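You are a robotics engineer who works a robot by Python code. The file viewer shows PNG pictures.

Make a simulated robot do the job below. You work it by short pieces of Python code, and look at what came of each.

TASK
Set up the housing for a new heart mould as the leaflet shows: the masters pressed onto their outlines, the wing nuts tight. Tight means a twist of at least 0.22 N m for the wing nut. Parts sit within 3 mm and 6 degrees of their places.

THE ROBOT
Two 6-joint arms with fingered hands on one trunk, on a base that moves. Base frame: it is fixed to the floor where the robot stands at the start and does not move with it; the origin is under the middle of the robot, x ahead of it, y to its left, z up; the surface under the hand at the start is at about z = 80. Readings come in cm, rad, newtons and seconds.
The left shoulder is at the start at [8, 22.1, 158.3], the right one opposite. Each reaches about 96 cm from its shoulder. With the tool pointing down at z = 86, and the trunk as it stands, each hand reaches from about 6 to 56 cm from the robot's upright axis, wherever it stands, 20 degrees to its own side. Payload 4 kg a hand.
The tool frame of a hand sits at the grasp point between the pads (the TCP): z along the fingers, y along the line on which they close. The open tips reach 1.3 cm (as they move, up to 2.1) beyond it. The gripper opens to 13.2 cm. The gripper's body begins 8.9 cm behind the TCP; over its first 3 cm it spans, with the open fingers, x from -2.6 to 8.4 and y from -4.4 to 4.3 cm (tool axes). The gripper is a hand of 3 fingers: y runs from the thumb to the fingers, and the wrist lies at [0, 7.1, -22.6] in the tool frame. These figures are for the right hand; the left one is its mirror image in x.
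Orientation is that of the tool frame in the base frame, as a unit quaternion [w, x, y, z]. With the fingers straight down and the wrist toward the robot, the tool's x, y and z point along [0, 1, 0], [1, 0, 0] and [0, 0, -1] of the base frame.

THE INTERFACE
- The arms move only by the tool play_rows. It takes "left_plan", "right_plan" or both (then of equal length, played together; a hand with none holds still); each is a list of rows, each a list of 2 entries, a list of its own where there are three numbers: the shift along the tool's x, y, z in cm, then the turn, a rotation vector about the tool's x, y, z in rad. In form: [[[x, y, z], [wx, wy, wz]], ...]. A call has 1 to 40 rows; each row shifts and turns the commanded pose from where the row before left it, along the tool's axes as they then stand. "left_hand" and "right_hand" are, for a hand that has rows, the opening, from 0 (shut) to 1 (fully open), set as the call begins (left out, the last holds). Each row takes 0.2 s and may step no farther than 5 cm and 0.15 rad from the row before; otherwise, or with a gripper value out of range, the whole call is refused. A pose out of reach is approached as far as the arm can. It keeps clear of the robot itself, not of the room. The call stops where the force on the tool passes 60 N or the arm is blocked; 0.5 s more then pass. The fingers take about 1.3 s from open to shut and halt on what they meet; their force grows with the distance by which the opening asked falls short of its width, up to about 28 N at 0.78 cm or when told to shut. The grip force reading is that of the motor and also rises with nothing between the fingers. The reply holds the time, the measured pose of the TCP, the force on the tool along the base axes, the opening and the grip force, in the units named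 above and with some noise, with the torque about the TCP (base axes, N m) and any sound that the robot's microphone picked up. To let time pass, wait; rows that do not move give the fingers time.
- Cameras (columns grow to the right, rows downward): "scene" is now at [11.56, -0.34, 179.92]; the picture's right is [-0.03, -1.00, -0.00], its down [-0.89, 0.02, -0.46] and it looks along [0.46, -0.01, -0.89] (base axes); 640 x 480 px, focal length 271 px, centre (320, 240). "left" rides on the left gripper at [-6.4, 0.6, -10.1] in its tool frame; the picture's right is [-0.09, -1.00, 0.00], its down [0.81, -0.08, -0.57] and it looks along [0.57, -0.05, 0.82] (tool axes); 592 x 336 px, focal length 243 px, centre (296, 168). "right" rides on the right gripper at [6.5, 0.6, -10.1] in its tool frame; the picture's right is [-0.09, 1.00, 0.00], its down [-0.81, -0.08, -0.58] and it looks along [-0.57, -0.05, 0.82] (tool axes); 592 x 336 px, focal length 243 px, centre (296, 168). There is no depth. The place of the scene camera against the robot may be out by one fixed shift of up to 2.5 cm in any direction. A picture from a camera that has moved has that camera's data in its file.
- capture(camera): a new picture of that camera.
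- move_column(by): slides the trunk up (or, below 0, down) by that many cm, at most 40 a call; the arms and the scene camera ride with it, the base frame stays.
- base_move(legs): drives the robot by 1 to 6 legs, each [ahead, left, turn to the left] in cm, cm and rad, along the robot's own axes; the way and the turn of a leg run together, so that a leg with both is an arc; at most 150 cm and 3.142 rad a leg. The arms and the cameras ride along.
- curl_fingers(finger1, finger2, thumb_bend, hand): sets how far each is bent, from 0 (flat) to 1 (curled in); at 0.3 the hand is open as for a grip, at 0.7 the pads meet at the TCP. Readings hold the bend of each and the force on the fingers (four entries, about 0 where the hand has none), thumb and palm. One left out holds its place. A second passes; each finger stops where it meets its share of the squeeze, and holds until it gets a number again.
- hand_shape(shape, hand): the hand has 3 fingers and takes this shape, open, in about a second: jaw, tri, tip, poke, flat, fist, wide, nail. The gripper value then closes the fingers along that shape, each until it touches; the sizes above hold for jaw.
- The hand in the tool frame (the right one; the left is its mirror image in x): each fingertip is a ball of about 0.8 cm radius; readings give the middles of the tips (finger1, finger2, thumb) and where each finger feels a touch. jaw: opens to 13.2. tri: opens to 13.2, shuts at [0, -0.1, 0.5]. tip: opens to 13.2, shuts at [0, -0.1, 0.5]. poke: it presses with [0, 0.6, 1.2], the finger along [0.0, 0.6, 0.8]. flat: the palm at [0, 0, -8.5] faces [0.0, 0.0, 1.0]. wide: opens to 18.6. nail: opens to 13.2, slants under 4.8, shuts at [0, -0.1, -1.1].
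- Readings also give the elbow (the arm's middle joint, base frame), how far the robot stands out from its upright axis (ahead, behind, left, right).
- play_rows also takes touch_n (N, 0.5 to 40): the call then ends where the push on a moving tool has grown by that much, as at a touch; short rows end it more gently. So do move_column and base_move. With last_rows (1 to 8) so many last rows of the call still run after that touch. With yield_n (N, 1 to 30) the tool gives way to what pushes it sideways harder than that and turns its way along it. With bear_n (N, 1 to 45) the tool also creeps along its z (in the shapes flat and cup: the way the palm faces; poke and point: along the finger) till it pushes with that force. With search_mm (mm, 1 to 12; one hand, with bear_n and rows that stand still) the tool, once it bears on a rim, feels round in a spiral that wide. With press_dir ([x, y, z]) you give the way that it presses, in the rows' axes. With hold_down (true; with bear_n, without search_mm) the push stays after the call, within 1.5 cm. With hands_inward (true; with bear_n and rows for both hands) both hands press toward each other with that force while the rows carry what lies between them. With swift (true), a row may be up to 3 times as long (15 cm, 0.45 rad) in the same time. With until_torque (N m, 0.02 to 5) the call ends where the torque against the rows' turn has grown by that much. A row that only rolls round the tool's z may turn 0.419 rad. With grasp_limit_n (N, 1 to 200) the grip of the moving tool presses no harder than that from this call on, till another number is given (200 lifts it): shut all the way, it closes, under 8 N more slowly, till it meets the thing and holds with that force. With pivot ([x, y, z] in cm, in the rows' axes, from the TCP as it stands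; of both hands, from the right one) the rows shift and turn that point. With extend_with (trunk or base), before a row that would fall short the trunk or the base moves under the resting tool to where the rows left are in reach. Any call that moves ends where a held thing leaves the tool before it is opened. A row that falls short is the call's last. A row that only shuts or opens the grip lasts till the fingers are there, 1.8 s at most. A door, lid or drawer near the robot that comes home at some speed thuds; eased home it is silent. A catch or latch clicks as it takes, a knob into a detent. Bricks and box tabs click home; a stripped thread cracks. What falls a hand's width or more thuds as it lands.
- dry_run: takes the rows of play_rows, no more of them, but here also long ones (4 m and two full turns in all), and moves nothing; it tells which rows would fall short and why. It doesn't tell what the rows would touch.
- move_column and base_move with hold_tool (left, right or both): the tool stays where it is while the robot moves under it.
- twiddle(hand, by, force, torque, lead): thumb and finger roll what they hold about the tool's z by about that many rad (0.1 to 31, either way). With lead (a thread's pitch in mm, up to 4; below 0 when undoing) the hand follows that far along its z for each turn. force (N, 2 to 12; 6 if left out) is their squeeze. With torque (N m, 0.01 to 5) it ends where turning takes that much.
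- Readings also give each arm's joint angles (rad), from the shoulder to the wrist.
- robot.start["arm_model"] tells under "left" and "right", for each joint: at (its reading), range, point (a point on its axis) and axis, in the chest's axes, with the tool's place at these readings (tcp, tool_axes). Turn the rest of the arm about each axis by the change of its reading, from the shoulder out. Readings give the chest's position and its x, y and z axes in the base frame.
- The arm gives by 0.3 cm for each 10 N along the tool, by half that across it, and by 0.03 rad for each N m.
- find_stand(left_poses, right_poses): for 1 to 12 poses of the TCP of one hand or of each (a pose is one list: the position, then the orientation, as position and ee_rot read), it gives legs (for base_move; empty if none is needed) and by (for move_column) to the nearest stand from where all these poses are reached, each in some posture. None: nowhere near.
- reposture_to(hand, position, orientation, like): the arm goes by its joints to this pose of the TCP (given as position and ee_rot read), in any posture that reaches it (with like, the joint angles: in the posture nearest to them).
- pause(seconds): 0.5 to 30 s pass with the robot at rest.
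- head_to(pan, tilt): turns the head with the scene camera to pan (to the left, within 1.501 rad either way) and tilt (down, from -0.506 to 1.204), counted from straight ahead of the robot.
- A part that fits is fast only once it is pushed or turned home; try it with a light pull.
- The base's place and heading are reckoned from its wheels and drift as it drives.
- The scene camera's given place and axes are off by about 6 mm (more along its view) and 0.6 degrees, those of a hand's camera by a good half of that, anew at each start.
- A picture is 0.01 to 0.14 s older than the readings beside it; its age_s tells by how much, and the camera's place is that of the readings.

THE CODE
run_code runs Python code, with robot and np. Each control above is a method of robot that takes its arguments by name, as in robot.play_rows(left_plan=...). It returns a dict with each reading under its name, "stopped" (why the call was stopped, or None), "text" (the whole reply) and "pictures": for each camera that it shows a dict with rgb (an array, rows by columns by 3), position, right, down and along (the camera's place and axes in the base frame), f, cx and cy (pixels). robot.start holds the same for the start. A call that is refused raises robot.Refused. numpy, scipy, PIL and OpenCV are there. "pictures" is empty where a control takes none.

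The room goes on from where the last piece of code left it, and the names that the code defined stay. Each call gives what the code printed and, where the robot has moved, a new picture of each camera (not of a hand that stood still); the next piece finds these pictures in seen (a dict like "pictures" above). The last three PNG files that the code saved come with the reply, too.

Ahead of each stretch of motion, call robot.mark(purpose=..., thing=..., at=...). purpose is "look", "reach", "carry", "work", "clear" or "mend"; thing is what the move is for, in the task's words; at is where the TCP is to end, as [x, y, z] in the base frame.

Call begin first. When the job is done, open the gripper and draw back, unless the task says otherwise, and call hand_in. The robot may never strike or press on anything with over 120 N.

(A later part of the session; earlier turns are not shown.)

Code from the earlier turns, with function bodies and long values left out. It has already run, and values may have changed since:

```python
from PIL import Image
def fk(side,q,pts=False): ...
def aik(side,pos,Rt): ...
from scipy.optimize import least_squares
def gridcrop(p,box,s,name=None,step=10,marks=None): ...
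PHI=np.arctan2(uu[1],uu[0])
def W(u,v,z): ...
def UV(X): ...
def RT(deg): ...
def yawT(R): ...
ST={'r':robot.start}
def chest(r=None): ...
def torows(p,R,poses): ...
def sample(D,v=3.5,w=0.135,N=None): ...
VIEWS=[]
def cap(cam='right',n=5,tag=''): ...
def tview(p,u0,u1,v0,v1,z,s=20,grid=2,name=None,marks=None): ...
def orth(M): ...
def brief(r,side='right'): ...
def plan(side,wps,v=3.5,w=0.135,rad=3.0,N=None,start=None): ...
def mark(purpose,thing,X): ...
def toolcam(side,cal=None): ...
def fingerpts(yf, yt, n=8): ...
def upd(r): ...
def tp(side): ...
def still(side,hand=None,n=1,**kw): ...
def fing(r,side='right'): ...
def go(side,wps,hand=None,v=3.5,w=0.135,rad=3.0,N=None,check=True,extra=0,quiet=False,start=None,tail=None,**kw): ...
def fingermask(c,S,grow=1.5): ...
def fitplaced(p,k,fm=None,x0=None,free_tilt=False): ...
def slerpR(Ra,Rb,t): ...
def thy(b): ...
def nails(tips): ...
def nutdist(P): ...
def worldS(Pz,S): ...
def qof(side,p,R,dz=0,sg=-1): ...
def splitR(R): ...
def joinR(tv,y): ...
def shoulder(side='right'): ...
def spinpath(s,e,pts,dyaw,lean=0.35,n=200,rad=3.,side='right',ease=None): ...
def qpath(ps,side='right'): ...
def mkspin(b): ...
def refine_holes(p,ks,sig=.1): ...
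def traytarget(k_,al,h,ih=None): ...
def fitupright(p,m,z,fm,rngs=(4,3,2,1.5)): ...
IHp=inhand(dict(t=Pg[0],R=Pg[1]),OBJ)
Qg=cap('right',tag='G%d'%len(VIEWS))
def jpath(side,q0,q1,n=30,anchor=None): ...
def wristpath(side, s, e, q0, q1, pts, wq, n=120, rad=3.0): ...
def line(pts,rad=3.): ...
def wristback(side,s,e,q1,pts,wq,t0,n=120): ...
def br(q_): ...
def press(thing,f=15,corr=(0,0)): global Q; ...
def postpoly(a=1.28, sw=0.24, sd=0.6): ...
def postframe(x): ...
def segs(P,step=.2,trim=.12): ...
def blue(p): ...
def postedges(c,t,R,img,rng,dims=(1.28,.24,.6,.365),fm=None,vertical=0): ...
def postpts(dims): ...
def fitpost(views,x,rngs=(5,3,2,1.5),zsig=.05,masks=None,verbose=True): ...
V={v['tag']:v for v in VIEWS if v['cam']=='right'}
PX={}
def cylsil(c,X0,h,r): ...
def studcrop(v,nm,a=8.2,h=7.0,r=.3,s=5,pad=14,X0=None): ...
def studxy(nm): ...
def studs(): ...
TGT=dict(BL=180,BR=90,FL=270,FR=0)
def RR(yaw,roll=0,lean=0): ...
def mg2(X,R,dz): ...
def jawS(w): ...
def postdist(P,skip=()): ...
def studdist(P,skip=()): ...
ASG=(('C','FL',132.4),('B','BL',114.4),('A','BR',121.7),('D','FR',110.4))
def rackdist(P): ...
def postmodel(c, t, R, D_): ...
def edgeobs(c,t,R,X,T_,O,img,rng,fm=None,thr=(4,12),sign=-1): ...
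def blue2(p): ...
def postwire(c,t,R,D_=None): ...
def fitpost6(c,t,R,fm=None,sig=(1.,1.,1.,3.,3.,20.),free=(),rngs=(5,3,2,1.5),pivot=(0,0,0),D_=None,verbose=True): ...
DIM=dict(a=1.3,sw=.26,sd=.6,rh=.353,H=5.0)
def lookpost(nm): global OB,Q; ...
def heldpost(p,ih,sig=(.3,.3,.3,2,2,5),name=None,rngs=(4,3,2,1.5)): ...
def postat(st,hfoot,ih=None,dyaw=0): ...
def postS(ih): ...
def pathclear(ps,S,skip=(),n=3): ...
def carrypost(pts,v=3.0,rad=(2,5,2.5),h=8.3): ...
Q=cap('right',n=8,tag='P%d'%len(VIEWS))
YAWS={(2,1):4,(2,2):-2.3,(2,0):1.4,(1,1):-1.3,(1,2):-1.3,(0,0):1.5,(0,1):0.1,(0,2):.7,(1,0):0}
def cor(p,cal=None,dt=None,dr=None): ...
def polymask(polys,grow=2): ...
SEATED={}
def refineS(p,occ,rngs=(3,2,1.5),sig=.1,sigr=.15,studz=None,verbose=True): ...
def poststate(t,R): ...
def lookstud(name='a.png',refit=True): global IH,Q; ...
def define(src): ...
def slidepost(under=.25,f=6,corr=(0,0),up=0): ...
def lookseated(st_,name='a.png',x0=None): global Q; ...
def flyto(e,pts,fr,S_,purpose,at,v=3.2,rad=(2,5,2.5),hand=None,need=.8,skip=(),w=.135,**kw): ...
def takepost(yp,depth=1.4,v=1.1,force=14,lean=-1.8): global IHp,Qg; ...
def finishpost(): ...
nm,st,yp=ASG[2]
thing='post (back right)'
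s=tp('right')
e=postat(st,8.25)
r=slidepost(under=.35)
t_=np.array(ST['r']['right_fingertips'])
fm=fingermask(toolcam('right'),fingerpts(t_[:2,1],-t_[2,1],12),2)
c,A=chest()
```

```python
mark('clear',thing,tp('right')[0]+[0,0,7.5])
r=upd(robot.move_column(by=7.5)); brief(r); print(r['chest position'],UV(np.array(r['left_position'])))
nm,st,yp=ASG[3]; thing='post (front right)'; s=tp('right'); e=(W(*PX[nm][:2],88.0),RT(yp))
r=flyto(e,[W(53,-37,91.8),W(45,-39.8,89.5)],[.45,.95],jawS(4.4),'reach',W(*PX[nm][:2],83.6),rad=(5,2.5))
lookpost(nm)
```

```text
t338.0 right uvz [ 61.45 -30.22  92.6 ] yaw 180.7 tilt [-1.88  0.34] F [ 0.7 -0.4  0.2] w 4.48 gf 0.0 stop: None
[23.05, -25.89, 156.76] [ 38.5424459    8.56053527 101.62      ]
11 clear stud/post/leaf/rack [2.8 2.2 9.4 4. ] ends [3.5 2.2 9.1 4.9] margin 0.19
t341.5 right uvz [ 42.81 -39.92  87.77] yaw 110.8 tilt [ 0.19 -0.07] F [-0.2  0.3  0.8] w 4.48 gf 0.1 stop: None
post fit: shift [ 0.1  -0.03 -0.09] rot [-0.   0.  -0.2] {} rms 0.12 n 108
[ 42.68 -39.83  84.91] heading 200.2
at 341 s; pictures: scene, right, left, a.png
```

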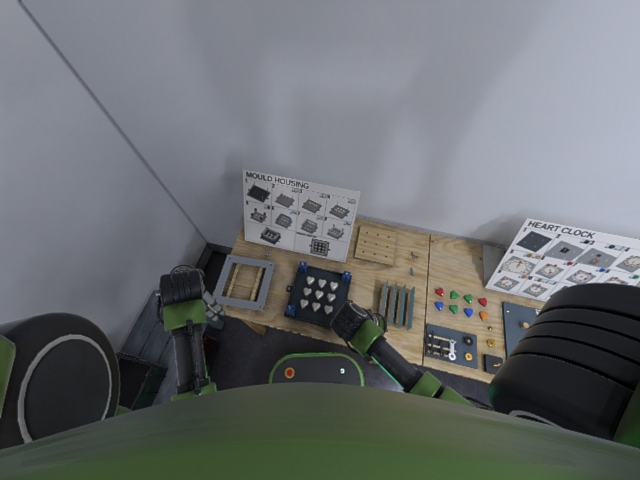

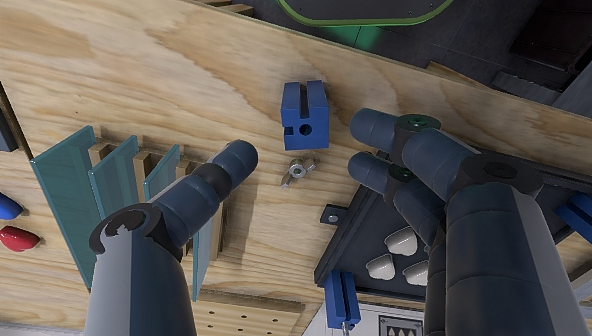

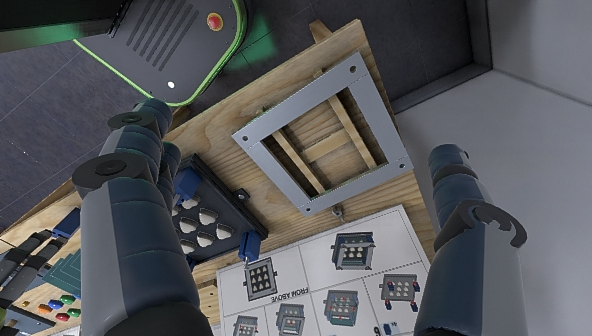

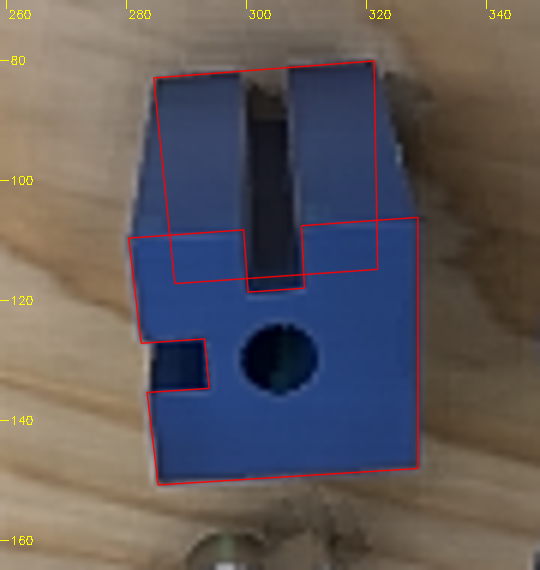

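```python
r=takepost(yp,lean=0,force=9); IH=heldpost(Qg,IHp)
def crosspath(s,e,pts,t0,t1,wa,wb,rad=4.,side='right',n=60,dz=0):
    c,A=chest(); c=c+[0,0,dz]; ln=line([s[0]]+pts+[e[0]],rad); q=np.array([0,-.5,0,1.8,0,0,0.]); mid=[]; qs=[]
    for t in np.linspace(t0,t1,n):
        a=(t-t0)/(t1-t0); q=q.copy(); q[4:]=np.array(wa)*(1-a)+np.array(wb)*a; p=ln(t)
        def f(y): qq=q.copy(); qq[[0,1,3]]=y; return A@fk(side,qq)[0]+c-p
        q[[0,1,3]]=least_squares(f,q[[0,1,3]]).x; mid.append((p,orth(A@fk(side,q)[1]))); qs.append(q)
    head=[(ln(t),slerpR(s[1],mid[0][1],t/t0)) for t in np.linspace(0,t0,40)[:-1]]; tail=[(ln(t),slerpR(mid[-1][1],e[1],(t-t1)/(1-t1))) for t in np.linspace(t1,1,40)[1:]]
    return head+mid+tail,np.array(qs)
def qtrack(ps,side='right'):
    c,A=chest(); q=np.array(ST['r'][side+'_joint angles'],float); out=[]
    for p,R in ps:
        s_=[t for t in aik(side,A.T@(p-c),A.T@R) if t[0][3]>.03]
        if not s_: out.append(np.full(8,np.nan)); continue
        q,mg=min(s_,key=lambda t:np.abs(t[0]-q).sum()); out.append(np.r_[q,mg])
    return np.array(out)
s=tp('right'); e=postat(st,8.25); s1=(s[0]+[0,0,2.0],s[1]); e1=(e[0]+[0,0,1.2],e[1])
D,qs=crosspath(s1,e1,[W(44.5,-39.8,89.5),W(53,-39.5,91.8),W(52.5,-34.5,93.5)],.42,.72,(2.0,.5,1.45),(1.25,-.5,1.6))
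ps=[s]+sample([s]+D+[e],2.5,.13); qq=qtrack(ps); S_=np.vstack([jawS(2.3),postS(IH)])
print(len(ps),pathclear(ps,S_,[nm]),[int(np.degrees(np.arccos(-p_[1][2,2]))) for p_ in ps],[int(yawT(p_[1])%360) for p_ in ps]); print(qq[:,[0,1,3,4,5,6,7]].round(2))
print(robot.dry_run(right_plan=torows(*s,ps[1:]))['text'])
```

```text
t342.8 right uvz [ 42.59 -39.75  83.65] yaw 110.1 tilt [0.13 0.34] F [ 0.2 -0.4  0.6] w 4.48 gf 0.1 stop: None
t344.4 right uvz [ 42.57 -39.78  83.64] yaw 110.1 tilt [0.11 0.35] F [ 0.6  0.4 -1.1] w 2.36 gf 8.9 stop: None
   > left_mean force: [-0.04, 0.04, 0.22]
   > right_mean force: [-0.13, -0.01, 0.05]
   > right_touch: [[1.23, 1.31, 0.54], [-1.19, 1.16, 0.53], [0.05, -1.31, 0.34]]
   tips [[1.15, 1.89, 0.52], [-1.12, 1.95, 0.46], [0.11, -1.98, 0.3]] ff [4.0, 3.1, 0.0, 0.0, 7.4, 0.1] T [-0.03, -0.03, 0.0]
post fit: shift [-0.02  0.13  0.01] rot [ 0.9 -0.4  0.2] {} rms 0.15 n 84
   top in tool [-0.04 -0.1  -1.41] foot [ 0.   -0.18  3.59]
27 [ 1.   6.9 18.   3.8] [0, 0, 1, 3, 5, 7, 9, 11, 13, 15, 17, 18, 20, 24, 27, 28, 28, 28, 26, 23, 19, 14, 10, 5, 1, 0, 0] [110, 110, 115, 122, 129, 136, 143, 150, 157, 164, 171, 179, 186, 193, 200, 208, 216, 224, 232, 238, 244, 250, 256, 261, 267, 270, 270]
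[[-0.7  -0.41  1.65  2.6   1.68  2.27  0.26]
 [-0.7  -0.42  1.69  2.6   1.71  2.25  0.26]
 [-0.73 -0.45  1.75  2.55  1.7   2.2   0.3 ]
 [-0.78 -0.47  1.78  2.49  1.67  2.15  0.34]
 [-0.82 -0.5   1.82  2.43  1.62  2.09  0.39]
 [-0.84 -0.52  1.84  2.37  1.56  2.03  0.45]
 [-0.85 -0.55  1.86  2.31  1.48  1.96  0.53]
 [-0.85 -0.58  1.88  2.25  1.38  1.9   0.58]
 [-0.82 -0.6   1.89  2.19  1.26  1.83  0.55]
 [-0.78 -0.63  1.89  2.13  1.12  1.76  0.53]
 [-0.71 -0.65  1.9   2.07  0.96  1.69  0.5 ]
 [-0.6  -0.67  1.9   2.02  0.77  1.6   0.48]
 [-0.47 -0.68  1.9   2.    0.55  1.48  0.47]
 [-0.36 -0.68  1.88  1.88  0.35  1.47  0.47]
 [-0.27 -0.68  1.87  1.75  0.16  1.5   0.47]
 [-0.21 -0.68  1.87  1.62 -0.    1.53  0.47]
 [-0.15 -0.67  1.88  1.5  -0.16  1.55  0.48]
 [-0.11 -0.67  1.89  1.39 -0.31  1.57  0.48]
 [-0.07 -0.66  1.91  1.29 -0.45  1.59  0.49]
 [-0.09 -0.65  1.94  1.11 -0.56  1.71  0.5 ]
 [-0.12 -0.63  1.98  0.95 -0.66  1.83  0.52]
 [-0.17 -0.61  2.    0.83 -0.77  1.92  0.54]
 [-0.22 -0.58  2.02  0.74 -0.89  1.99  0.54]
 [-0.28 -0.54  2.03  0.66 -1.    2.04  0.53]
 [-0.34 -0.5   2.03  0.61 -1.11  2.08  0.53]
 [-0.37 -0.48  2.01  0.59 -1.16  2.09  0.55]
 [-0.37 -0.47  1.99  0.59 -1.14  2.07  0.58]]
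every row is in reach
right fingertips at the last pose, as now bent (base frame): [[53.0, -19.9, 93.1], [50.7, -20.5, 93.1], [50.8, -16.5, 93.2]]
at 344 s; pictures: scene, right
```

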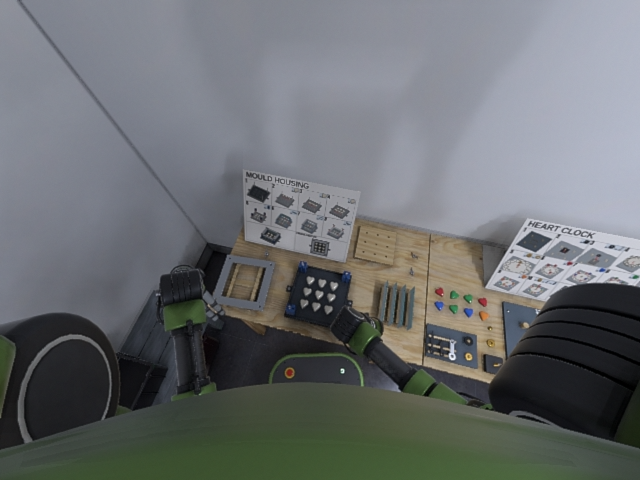

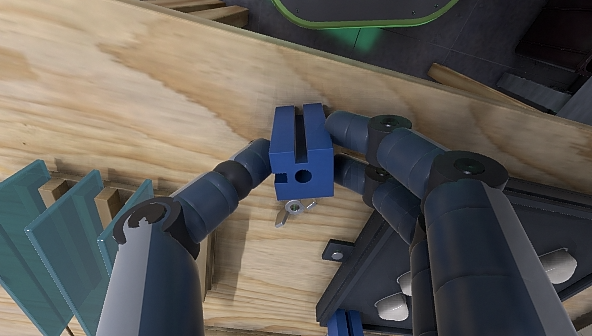

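```python
import inspect
print(len(ps), UV(ps[-1][0]), UV(s[0]))
brief(ST['r'])
```

```text
    if refit: IH=heldpost(Q,IH,rngs=(8,5,3,2,1.5))
    c0=toolcam('right'); occ=np.maximum(fingermask(c0,fingerpts(2.05,2.05,12),4).astype(np.float32),polymask([np.vstack(postwire(c0,*IH))]))
    refineS(Q,occ,use=(st,)); c=cor(Q); print(poststate(c['t'],c['R']))
    gridcrop(Q,(230,50,370,210),6,name,step=20,marks=postwire(c0,*IH)+[cylsil(c,W(*studxy(st),ZP),7.1,.3)])

27 [ 44.90942756 -30.61277904  93.52125297] [ 42.56884563 -39.78089471  83.63629432]
t344.4 right uvz [ 42.57 -39.78  83.64] yaw 110.1 tilt [0.11 0.35] F [ 0.6  0.4 -1.1] w 2.36 gf 8.9 stop: None
   > left_mean force: [-0.04, 0.04, 0.22]
   > right_mean force: [-0.13, -0.01, 0.05]
   > right_touch: [[1.23, 1.31, 0.54], [-1.19, 1.16, 0.53], [0.05, -1.31, 0.34]]
at 344 s; pictures: none, as the robot has not moved
```

```python
mark('carry',thing,postat(st,0)[0])
r=upd(robot.play_rows(right_plan=torows(*s,ps[1:])))
brief(r); fing(r); print(np.round(r['right_joint angles'],2))
lookstud()
```

```text
t350.1 right uvz [ 45.08 -30.7   93.49] yaw 270.9 tilt [-0.55 -1.2 ] F [ 0.4  0.5 -0.4] w 2.31 gf 9.2 stop: None
   > right_touch: [[1.23, 1.17, 0.51], [-1.13, 1.24, 0.35], [-0.06, -1.36, 0.39]]
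   tips [[1.14, 1.71, 0.51], [-1.17, 1.77, 0.34], [0.11, -1.98, 0.3]] ff [3.9, 3.8, 0.0, 0.0, 8.7, 0.0] T [-0.02, 0.0, -0.02]
[-0.38 -0.48  0.    2.    0.58 -1.14  2.09]
post fit: shift [0.01 0.06 0.03] rot [ 0.4  2.1 -1.3] {} rms 0.17 n 79
   top in tool [ 0.04 -0.14 -1.44] foot [-0.1  -0.26  3.56]
view fit: masters 89 studs 24 all 113 rms 0.26 dt [-0.23 -0.11 -0.11] dr [-0.03  0.04 -0.02]
('foot off', array([-0.17, -0.14]), 'h 8.14', 'top off', array([ 0.02, -0.15]), 'turn -1.3')
at 350 s; pictures: scene, right, a.png
```

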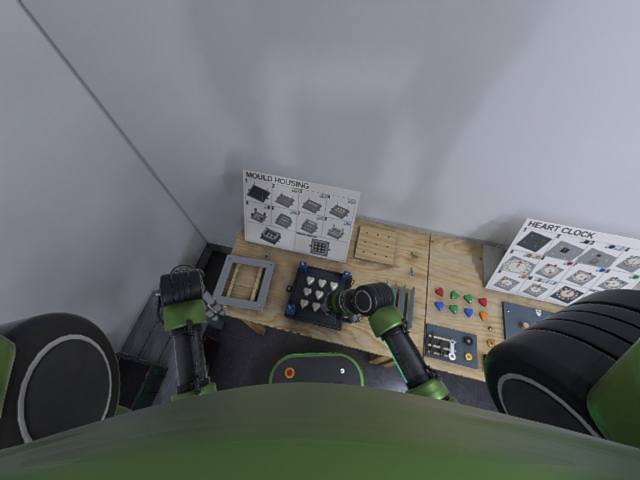

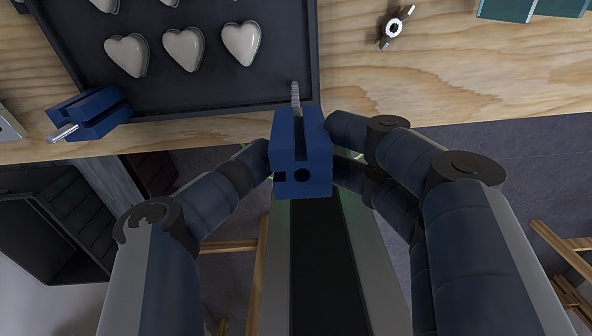

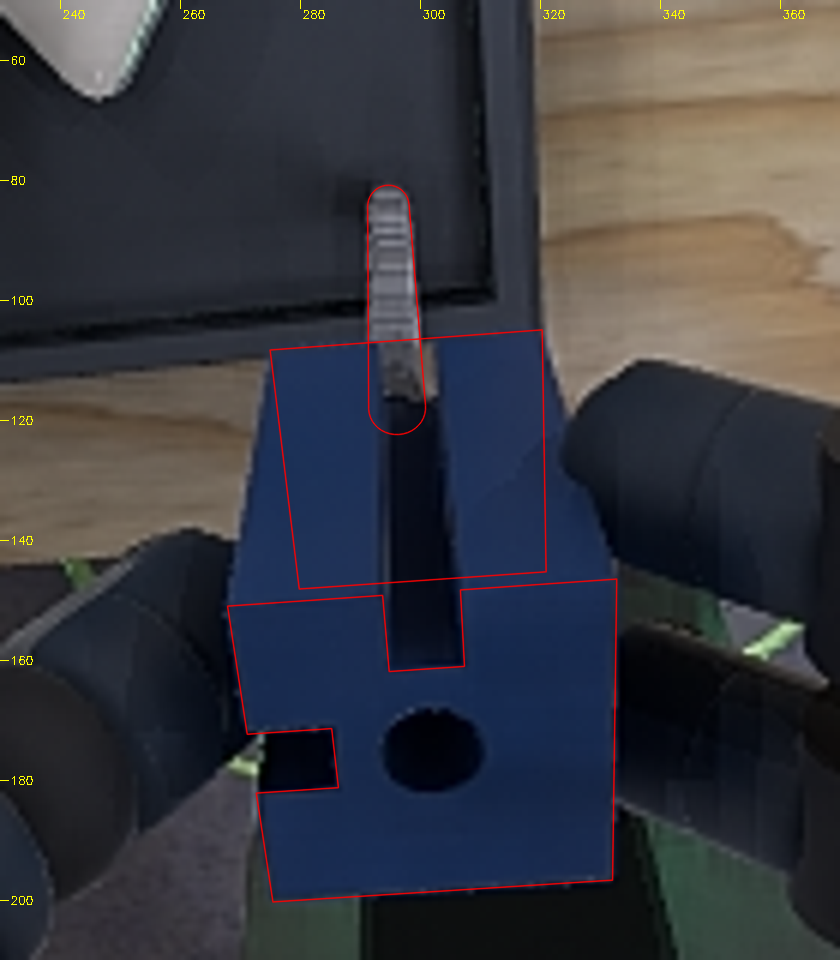

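```python
r=slidepost(under=.3)
```

```text
t356.3 right uvz [ 45.05 -30.51  85.13] yaw 271.8 tilt [ 1.64 -1.1 ] F [-1.7 -1.   2. ] w 2.32 gf 8.7 stop: stopped in row 27 (right hand): the force on the tool changed by as much as was asked; the commanded pose now lies on the row's line, as far along as the tool got
   > right_touch: [[1.23, 1.21, 0.49], [-1.06, 1.07, 0.42], [0.04, -1.43, 0.38]]
   > stopped in row 27 (right hand): the force on the tool changed by as much as was asked; the commanded pose now lies on the row's line, as far along as the tool got
   tips [[1.14, 1.71, 0.51], [-1.18, 1.67, 0.39], [0.11, -1.98, 0.3]] ff [4.4, 4.4, 0.1, 0.0, 9.5, 0.1] T [-0.02, -0.02, 0.04]
('foot off', array([0.16, 0.17]), 'h -0.11', 'top off', array([0.16, 0.15]), 'turn -0.3')
at 356 s; pictures: scene, right
```

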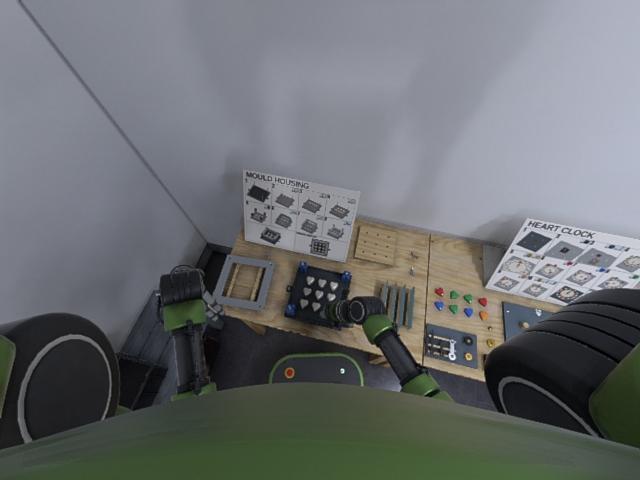

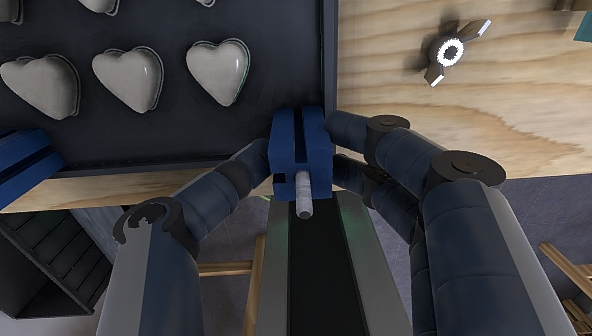

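```python
print(finishpost()); print(SEATED)
```

```text
t357.7 right uvz [ 45.1  -30.46  85.06] yaw 271.8 tilt [ 1.57 -1.14] F [-0.  -0.8 -0.8] w 4.43 gf 0.0 stop: None
   > left_mean force: [0.11, 0.09, -0.14]
   > right_mean force: [-0.32, -0.45, 0.94]
   tips [[1.2, 2.93, 0.46], [-1.16, 3.02, 0.51], [-0.03, -3.09, 0.34]] ff [0.1, 0.0, 0.0, 0.0, 0.0, 0.1] T [0.01, -0.01, 0.04]
view fit: masters 81 studs 0 all 83 rms 0.22 dt [-0.11 -0.17 -0.08] dr [-0.    0.01  0.04]
post fit: shift [ 0.04  0.03 -0.12] rot [ 0.  -0.   0.2] {} rms 0.16 n 76
True
{'FL': (array([46.77937298, -2.41688621, 86.5530778 ]), array([[ 2.66362166e-01,  9.63871961e-01,  1.42820185e-03],
       [-9.63872587e-01,  2.66360353e-01,  1.34074231e-03],
       [ 9.11887571e-04, -1.73372764e-03,  9.99998081e-01]])), 'BL': (array([62.49388043,  2.10003124, 86.56460857]), array([[-9.63574782e-01,  2.67434043e-01,  1.63490269e-03],
       [-2.67435551e-01, -9.63575432e-01, -7.82600746e-04],
       [ 1.36605799e-03, -1.19132545e-03,  9.99998357e-01]])), 'BR': (array([ 66.96096589, -13.79724334,  86.63720989]), array([[-0.26221661, -0.96500007,  0.00416102],
       [ 0.964951  , -0.26224569, -0.00983647],
       [ 0.0105834 ,  0.0014359 ,  0.99994296]])), 'FR': (array([ 51.14219646, -18.17944804,  86.55707553]), array([[ 9.61789216e-01, -2.73790984e-01, -4.47212145e-05],
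       [ 2.73790939e-01,  9.61789130e-01, -4.36122781e-04],
       [ 1.62418863e-04,  4.07213924e-04,  9.99999904e-01]]))}
at 358 s; pictures: scene, right, a.png
```

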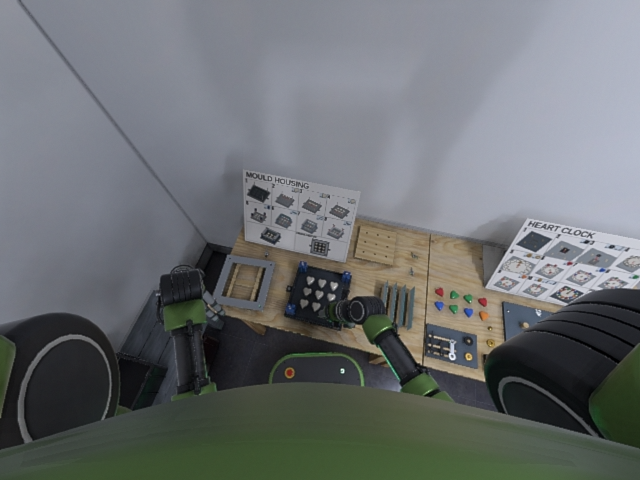

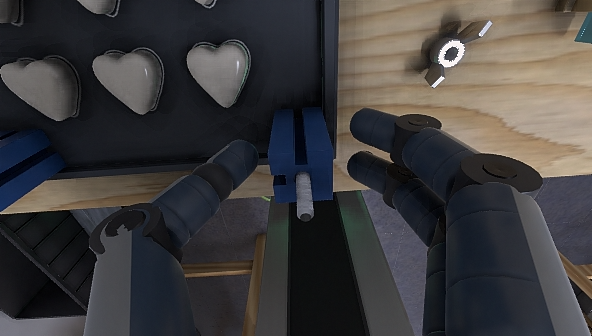

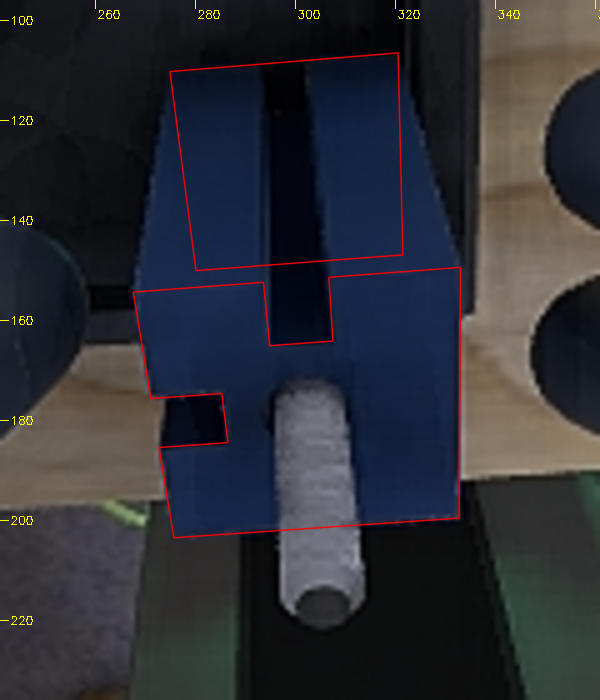

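```python
print(type(VIEWS),len(VIEWS),type(V))
for i,p in enumerate(VIEWS[-45:],len(VIEWS)-45):
    try: print(i,p.get('tag'),p.get('cam'),UV(p['position']).round(1),UV(p['along']).round(2))
    except Exception as e: print(i,e)
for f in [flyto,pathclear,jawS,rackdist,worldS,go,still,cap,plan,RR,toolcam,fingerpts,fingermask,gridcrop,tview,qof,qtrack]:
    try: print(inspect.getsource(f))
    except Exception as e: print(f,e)
```

```text
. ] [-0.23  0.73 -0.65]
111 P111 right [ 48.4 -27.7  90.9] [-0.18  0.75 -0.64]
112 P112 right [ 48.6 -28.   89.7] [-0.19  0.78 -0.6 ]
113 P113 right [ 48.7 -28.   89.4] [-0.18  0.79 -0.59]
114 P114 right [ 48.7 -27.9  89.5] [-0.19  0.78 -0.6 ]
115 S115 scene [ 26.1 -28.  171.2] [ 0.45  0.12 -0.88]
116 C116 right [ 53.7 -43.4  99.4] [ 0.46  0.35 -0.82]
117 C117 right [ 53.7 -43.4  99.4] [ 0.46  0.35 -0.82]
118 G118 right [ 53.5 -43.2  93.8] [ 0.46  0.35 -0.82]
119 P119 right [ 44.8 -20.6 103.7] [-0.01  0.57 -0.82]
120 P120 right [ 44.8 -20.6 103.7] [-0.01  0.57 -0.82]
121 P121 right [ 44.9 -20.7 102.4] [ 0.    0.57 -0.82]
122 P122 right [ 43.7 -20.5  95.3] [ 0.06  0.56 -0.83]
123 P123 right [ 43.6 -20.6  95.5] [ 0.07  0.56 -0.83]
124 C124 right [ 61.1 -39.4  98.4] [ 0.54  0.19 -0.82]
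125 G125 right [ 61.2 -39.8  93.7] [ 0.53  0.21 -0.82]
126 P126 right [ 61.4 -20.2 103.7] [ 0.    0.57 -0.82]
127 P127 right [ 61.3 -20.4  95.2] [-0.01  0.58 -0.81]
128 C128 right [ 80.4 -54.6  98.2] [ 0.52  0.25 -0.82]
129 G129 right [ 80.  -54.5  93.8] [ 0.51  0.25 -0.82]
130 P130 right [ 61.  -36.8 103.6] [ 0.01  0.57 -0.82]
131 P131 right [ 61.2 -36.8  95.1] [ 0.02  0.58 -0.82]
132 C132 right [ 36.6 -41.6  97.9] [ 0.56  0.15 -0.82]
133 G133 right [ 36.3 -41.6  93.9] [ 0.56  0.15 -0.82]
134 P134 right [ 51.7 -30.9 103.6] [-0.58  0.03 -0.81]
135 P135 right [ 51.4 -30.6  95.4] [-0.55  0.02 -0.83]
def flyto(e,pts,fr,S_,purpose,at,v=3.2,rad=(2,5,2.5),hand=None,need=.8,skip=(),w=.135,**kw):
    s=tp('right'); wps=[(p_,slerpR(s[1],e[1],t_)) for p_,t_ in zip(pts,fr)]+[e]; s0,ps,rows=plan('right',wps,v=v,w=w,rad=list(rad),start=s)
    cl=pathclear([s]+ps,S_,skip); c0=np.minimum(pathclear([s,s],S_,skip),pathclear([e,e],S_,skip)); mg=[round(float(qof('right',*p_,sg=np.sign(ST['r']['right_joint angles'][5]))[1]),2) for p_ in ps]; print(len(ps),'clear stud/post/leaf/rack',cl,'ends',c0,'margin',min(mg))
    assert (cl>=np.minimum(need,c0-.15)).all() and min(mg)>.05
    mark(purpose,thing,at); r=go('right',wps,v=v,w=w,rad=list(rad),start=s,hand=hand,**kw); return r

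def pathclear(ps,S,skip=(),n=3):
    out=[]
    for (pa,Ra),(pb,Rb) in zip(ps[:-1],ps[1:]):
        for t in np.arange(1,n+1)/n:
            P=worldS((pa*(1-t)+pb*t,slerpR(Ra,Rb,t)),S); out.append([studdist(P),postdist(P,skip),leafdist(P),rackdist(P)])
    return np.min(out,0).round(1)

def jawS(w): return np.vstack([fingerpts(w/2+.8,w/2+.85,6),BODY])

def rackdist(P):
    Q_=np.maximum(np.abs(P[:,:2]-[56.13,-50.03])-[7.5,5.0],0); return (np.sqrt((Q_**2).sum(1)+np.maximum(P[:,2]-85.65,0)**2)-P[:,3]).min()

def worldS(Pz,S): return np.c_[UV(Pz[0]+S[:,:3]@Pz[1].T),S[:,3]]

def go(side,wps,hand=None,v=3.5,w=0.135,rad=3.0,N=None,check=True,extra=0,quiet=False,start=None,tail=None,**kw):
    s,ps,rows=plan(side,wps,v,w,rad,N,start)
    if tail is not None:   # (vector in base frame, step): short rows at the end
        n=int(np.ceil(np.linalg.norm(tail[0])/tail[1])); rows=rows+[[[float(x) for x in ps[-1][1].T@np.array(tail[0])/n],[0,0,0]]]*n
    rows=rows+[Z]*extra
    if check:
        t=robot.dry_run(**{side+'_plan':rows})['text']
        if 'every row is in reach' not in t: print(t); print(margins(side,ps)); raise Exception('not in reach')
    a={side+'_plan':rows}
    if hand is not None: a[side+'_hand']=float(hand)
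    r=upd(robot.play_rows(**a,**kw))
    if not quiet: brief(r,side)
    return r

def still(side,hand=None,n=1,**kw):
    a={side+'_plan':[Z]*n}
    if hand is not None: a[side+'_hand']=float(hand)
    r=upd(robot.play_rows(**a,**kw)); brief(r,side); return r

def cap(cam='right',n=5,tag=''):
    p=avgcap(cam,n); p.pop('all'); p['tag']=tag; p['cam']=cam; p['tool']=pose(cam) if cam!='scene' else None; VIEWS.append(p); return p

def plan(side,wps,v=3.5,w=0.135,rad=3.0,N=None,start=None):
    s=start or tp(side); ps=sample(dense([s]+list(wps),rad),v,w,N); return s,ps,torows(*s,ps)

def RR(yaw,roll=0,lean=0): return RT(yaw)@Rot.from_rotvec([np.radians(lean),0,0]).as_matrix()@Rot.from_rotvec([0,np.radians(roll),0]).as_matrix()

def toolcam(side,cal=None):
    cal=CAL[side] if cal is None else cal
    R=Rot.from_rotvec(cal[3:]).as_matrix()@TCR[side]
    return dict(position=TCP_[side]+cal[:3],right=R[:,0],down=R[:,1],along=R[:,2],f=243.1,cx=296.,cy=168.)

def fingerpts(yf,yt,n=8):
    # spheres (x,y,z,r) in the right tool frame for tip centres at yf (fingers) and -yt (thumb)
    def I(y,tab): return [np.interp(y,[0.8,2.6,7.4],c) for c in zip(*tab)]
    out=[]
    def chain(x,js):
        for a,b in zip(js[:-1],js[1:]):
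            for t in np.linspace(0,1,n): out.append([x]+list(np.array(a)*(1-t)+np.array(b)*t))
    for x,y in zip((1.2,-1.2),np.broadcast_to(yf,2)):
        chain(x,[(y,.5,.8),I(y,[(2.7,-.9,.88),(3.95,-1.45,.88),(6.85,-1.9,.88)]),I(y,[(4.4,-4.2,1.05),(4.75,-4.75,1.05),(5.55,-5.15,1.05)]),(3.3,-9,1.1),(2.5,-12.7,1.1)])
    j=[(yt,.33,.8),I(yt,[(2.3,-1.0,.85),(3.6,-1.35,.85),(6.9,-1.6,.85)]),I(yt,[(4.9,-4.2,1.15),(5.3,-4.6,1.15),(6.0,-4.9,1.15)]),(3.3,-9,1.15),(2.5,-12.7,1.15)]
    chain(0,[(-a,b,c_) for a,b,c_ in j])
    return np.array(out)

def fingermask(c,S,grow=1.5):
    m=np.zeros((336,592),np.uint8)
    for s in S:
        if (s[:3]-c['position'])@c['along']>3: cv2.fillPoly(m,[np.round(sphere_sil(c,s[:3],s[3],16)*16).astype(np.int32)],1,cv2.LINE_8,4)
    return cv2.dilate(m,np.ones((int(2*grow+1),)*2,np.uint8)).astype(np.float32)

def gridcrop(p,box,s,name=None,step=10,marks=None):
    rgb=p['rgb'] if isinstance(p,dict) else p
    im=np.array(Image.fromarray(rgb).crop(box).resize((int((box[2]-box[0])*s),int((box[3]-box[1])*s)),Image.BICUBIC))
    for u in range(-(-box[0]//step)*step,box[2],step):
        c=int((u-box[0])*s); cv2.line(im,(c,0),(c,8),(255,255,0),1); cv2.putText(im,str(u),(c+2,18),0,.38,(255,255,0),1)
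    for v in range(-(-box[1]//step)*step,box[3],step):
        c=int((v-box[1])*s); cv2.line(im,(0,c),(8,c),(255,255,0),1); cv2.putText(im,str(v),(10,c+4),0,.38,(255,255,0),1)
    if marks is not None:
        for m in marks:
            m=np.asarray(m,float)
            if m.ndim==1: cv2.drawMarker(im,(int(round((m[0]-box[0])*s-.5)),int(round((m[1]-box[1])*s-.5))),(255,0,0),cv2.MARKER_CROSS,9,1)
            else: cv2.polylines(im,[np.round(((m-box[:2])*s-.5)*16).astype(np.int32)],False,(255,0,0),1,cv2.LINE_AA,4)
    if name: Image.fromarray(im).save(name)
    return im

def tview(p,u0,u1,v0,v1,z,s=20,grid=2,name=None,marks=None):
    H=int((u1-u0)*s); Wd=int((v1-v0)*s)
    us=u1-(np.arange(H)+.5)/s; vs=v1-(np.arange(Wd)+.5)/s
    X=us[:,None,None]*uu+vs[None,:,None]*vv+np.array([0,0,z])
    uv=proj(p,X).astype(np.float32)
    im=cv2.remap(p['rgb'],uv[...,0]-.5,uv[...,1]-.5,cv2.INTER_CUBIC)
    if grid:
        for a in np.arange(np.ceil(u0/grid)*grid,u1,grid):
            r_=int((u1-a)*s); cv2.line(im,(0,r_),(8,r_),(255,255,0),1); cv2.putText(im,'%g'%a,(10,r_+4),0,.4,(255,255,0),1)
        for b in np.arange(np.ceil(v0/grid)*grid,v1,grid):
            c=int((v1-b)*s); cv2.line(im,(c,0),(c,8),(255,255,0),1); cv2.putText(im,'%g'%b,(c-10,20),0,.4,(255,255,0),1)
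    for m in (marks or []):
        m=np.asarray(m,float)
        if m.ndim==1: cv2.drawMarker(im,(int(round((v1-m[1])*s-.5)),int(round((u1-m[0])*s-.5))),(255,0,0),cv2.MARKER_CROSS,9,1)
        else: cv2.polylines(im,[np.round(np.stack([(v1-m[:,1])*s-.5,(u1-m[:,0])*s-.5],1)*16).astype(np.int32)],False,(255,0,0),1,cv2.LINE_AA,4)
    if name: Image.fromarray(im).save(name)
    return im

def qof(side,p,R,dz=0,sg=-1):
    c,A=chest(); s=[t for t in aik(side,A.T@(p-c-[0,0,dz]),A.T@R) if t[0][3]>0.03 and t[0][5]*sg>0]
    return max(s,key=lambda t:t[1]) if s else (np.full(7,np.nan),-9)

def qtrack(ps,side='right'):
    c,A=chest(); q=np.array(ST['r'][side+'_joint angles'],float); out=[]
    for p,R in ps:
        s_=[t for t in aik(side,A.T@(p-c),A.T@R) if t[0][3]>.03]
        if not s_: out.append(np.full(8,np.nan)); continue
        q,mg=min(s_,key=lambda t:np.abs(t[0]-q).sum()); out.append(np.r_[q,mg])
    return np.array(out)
at 358 s; pictures: none, as the robot has not moved
```

```python
for i,p in enumerate(VIEWS[:30]):
    print(i,p.get('tag'),p.get('cam'),UV(p['position']).round(1),UV(p['along']).round(2))
ims=[VIEWS[i]['rgb'] for i in (116,124,132,134)]
Image.fromarray(np.vstack([np.hstack(ims[:2]),np.hstack(ims[2:])])).resize((1776,1008),Image.BICUBIC).save('a.png')
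import os; print([f for f in os.listdir('.') if f.endswith('.png')])
```

```text
0 R1 right [ 49.8 -35.1 106.2] [ 0.05 -0.56 -0.83]
1 L1 left [ 66.6 -13.4 118.4] [ 0.29  0.35 -0.89]
2 R2 right [ 25.2 -18.6 108.4] [ 0.57  0.1  -0.82]
3 L2 left [ 36.9  27.6 113. ] [ 0.29 -0.5  -0.82]
4 S1 scene [ 10.6  -2.9 180. ] [ 0.45 -0.13 -0.89]
5 R3 right [ 46.9 -34.  108.3] [ 0.43  0.38 -0.82]
6 L3 left [ 33.   11.5 113.2] [ 0.5  -0.28 -0.82]
7 S2 scene [ 26.3 -28.1 180. ] [ 0.45  0.12 -0.89]
8 R4 right [ 71.9 -49.5 111.2] [ 0.25  0.52 -0.82]
9 R5 right [ 72.  -49.4 102. ] [ 0.25  0.52 -0.82]
10 L4 left [ 32.9  11.7 104. ] [ 0.5  -0.27 -0.82]
11 R6 right [ 71.6 -49.7  95.6] [ 0.28  0.51 -0.82]
12  scene [ 26.3 -28.  171. ] [ 0.45  0.12 -0.89]
13 R7 right [ 70.8 -49.   93.3] [ 0.34  0.46 -0.82]
14 R8 right [ 70.8 -49.   93.3] [ 0.34  0.46 -0.82]
15 R9 right [ 70.9 -49.   95.6] [ 0.34  0.46 -0.82]
16  scene [ 26.2 -28.  171. ] [ 0.45  0.12 -0.89]
17  left [ 32.9  11.7 104.1] [ 0.5  -0.28 -0.82]
18 R10 right [ 71.  -48.9  98.6] [ 0.34  0.46 -0.82]
19 R11 right [ 75.4 -49.   95.8] [ 0.36  0.45 -0.82]
20 R12 right [ 75.2 -48.8  93.4] [ 0.35  0.45 -0.82]
21 R13 right [ 75.3 -48.9  93.3] [ 0.35  0.45 -0.82]
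22 R14 right [ 75.5 -48.9  93.7] [ 0.35  0.45 -0.82]
23 R15 right [ 75.5 -48.9  93.7] [ 0.35  0.45 -0.82]
24 R16 right [ 75.4 -48.8  96.1] [ 0.35  0.45 -0.82]
25 R17 right [ 75.5 -49.   98.1] [ 0.35  0.45 -0.82]
26 R18 right [ 75.5 -49.   98.1] [ 0.35  0.45 -0.82]
27 R18 right [ 75.5 -49.   98.1] [ 0.35  0.45 -0.82]
28 R18 right [ 75.5 -49.   98.1] [ 0.35  0.45 -0.82]
29 R19 right [ 75.5 -49.   98.1] [ 0.35  0.45 -0.82]
['a.png', 'c.png', 'b.png']
at 358 s; pictures: a.png
```

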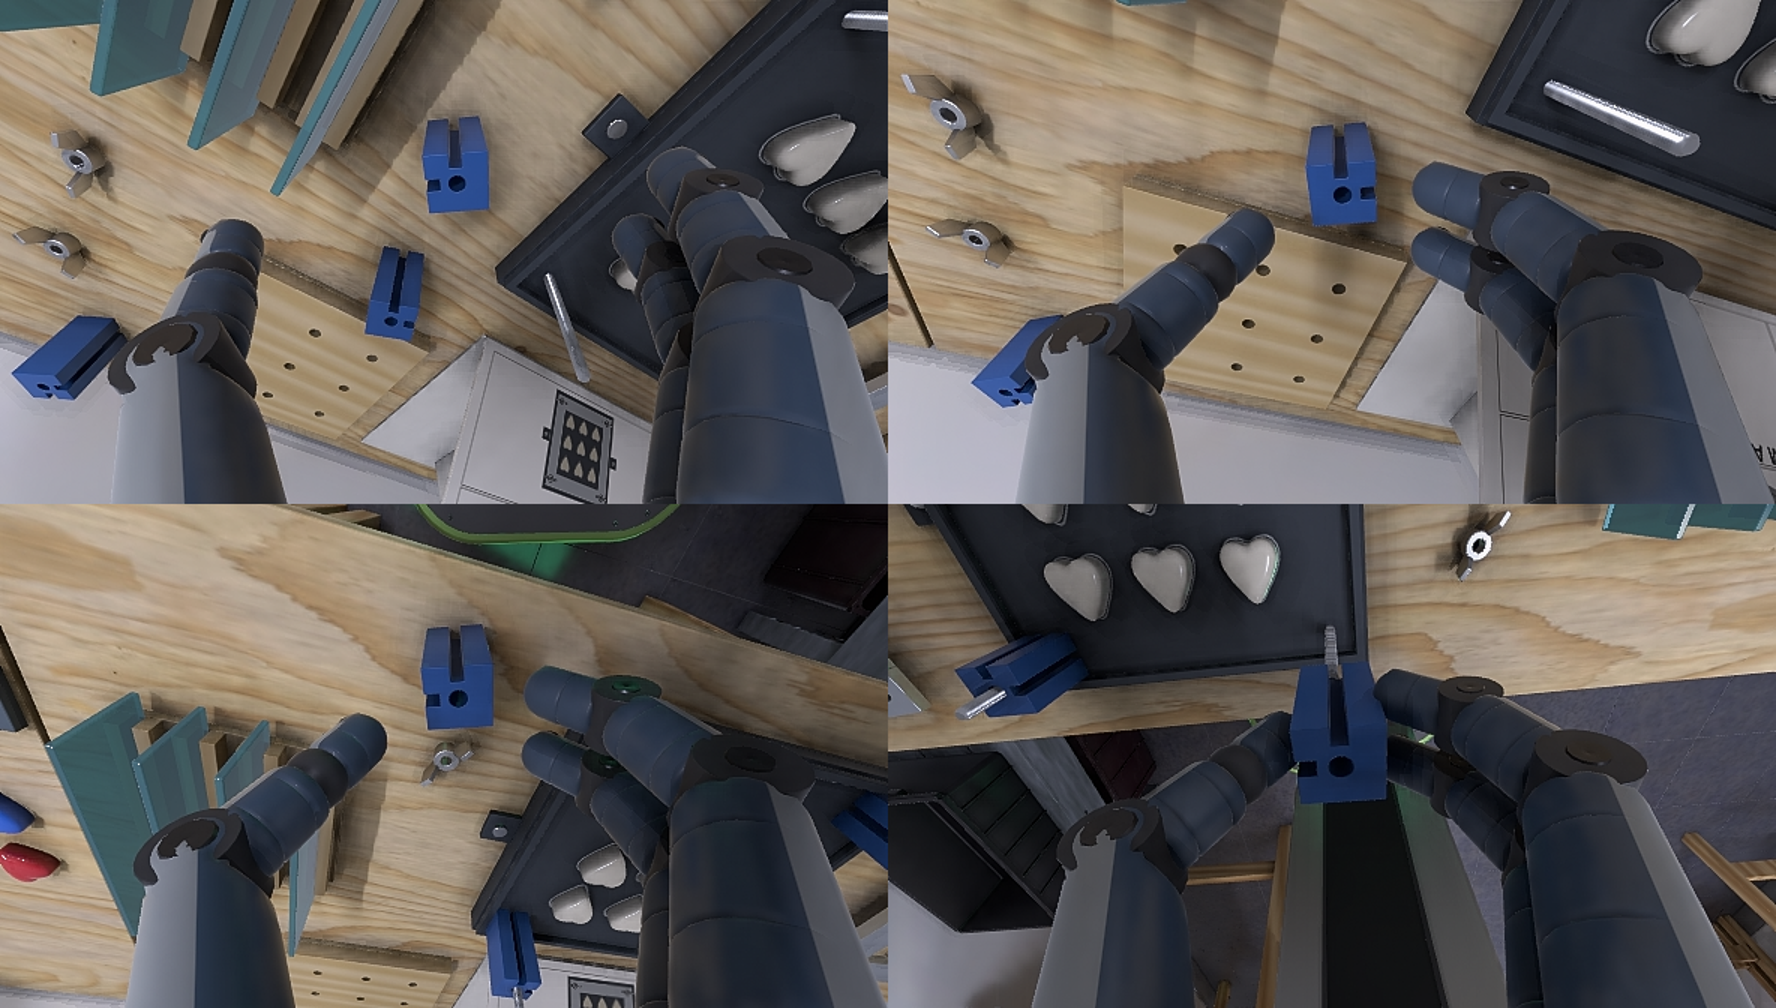

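```python
print(DIM,TGT)
for k,(t,R) in SEATED.items(): print(k,UV(t).round(2),(UV(t)[:2]-studxy(k)).round(2),np.degrees(np.arctan2(R[1,0],R[0,0])-PHI).round(1))
Image.fromarray(np.hstack([gridcrop(VIEWS[132],(20,110,240,310),4,step=20),gridcrop(VIEWS[116],(20,0,240,200),4,step=20)])).save('a.png')
```

```text
{'a': 1.3, 'sw': 0.26, 'sd': 0.6, 'rh': 0.353, 'H': 5.0} {'BL': 180, 'BR': 90, 'FL': 270, 'FR': 0}
FL [ 44.67 -14.11  86.55] [ 0.1  -0.01] -89.1
BL [ 61.01 -13.69  86.56] [0.05 0.09] -179.1
BR [ 61.34 -30.2   86.64] [ 0.06 -0.02] 90.6
FR [ 44.93 -30.46  86.56] [0.04 0.03] 1.3
at 358 s; pictures: a.png
```

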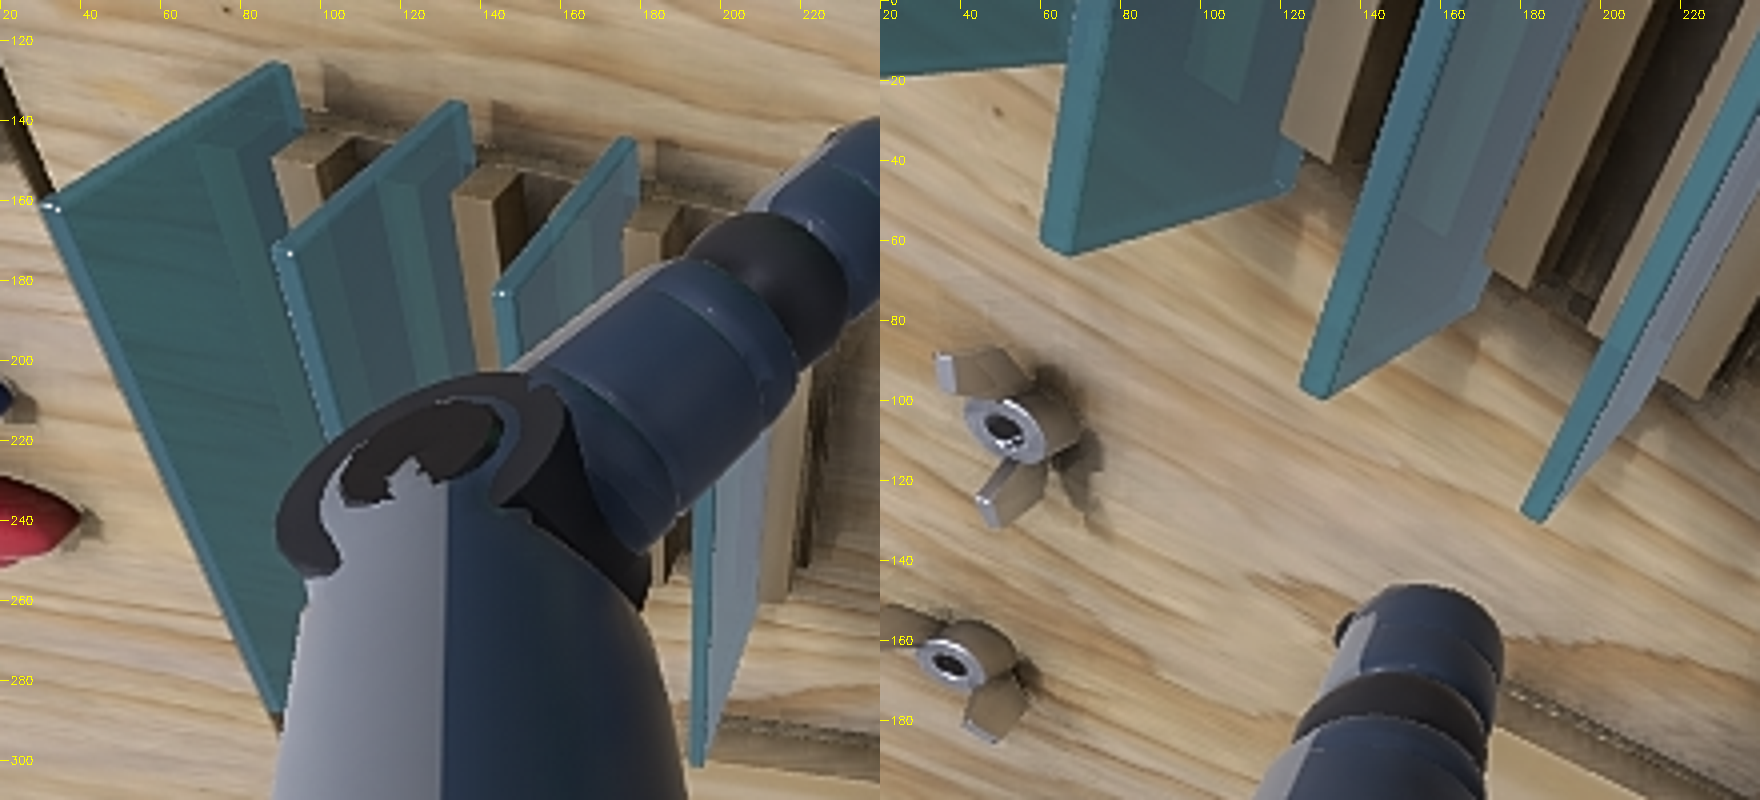

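```python
thing='wall (left side)'
WV=[-45.25,-48.43,-51.62,-54.8]
e=(W(56.13+2.8,WV[0],88.4),RR(270.3,0,-4))
t,R=tp('right'); print(UV(t))
r=flyto(e,[t+[0,0,6.3],W(55.5,-42.0,91.4)],[0,1],jawS(4.45),'reach',W(58.9,WV[0],85.5),rad=(1.5,3),need=.7)
Q=cap('right',n=8,tag='W%d'%len(VIEWS)); fing(r)
Image.fromarray(Q['rgb']).resize((1776,1008),Image.BICUBIC).save('a.png')
```

```text
[ 45.09515773 -30.45676829  85.05542431]
10 clear stud/post/leaf/rack [ 1.7  0.9 17.4  1.7] ends [ 2.   0.9 17.4  1.7] margin 0.51
t360.2 right uvz [ 58.93 -45.28  88.38] yaw 270.4 tilt [ 0.03 -3.87] F [-0.3 -0.7 -0.4] w 4.43 gf 0.1 stop: None
   tips [[1.2, 2.93, 0.46], [-1.16, 3.02, 0.51], [-0.03, -3.09, 0.34]] ff [0.0, 0.0, 0.0, 0.0, 0.0, 0.0] T [0.02, 0.01, -0.01]
at 360 s; pictures: scene, right, a.png
```

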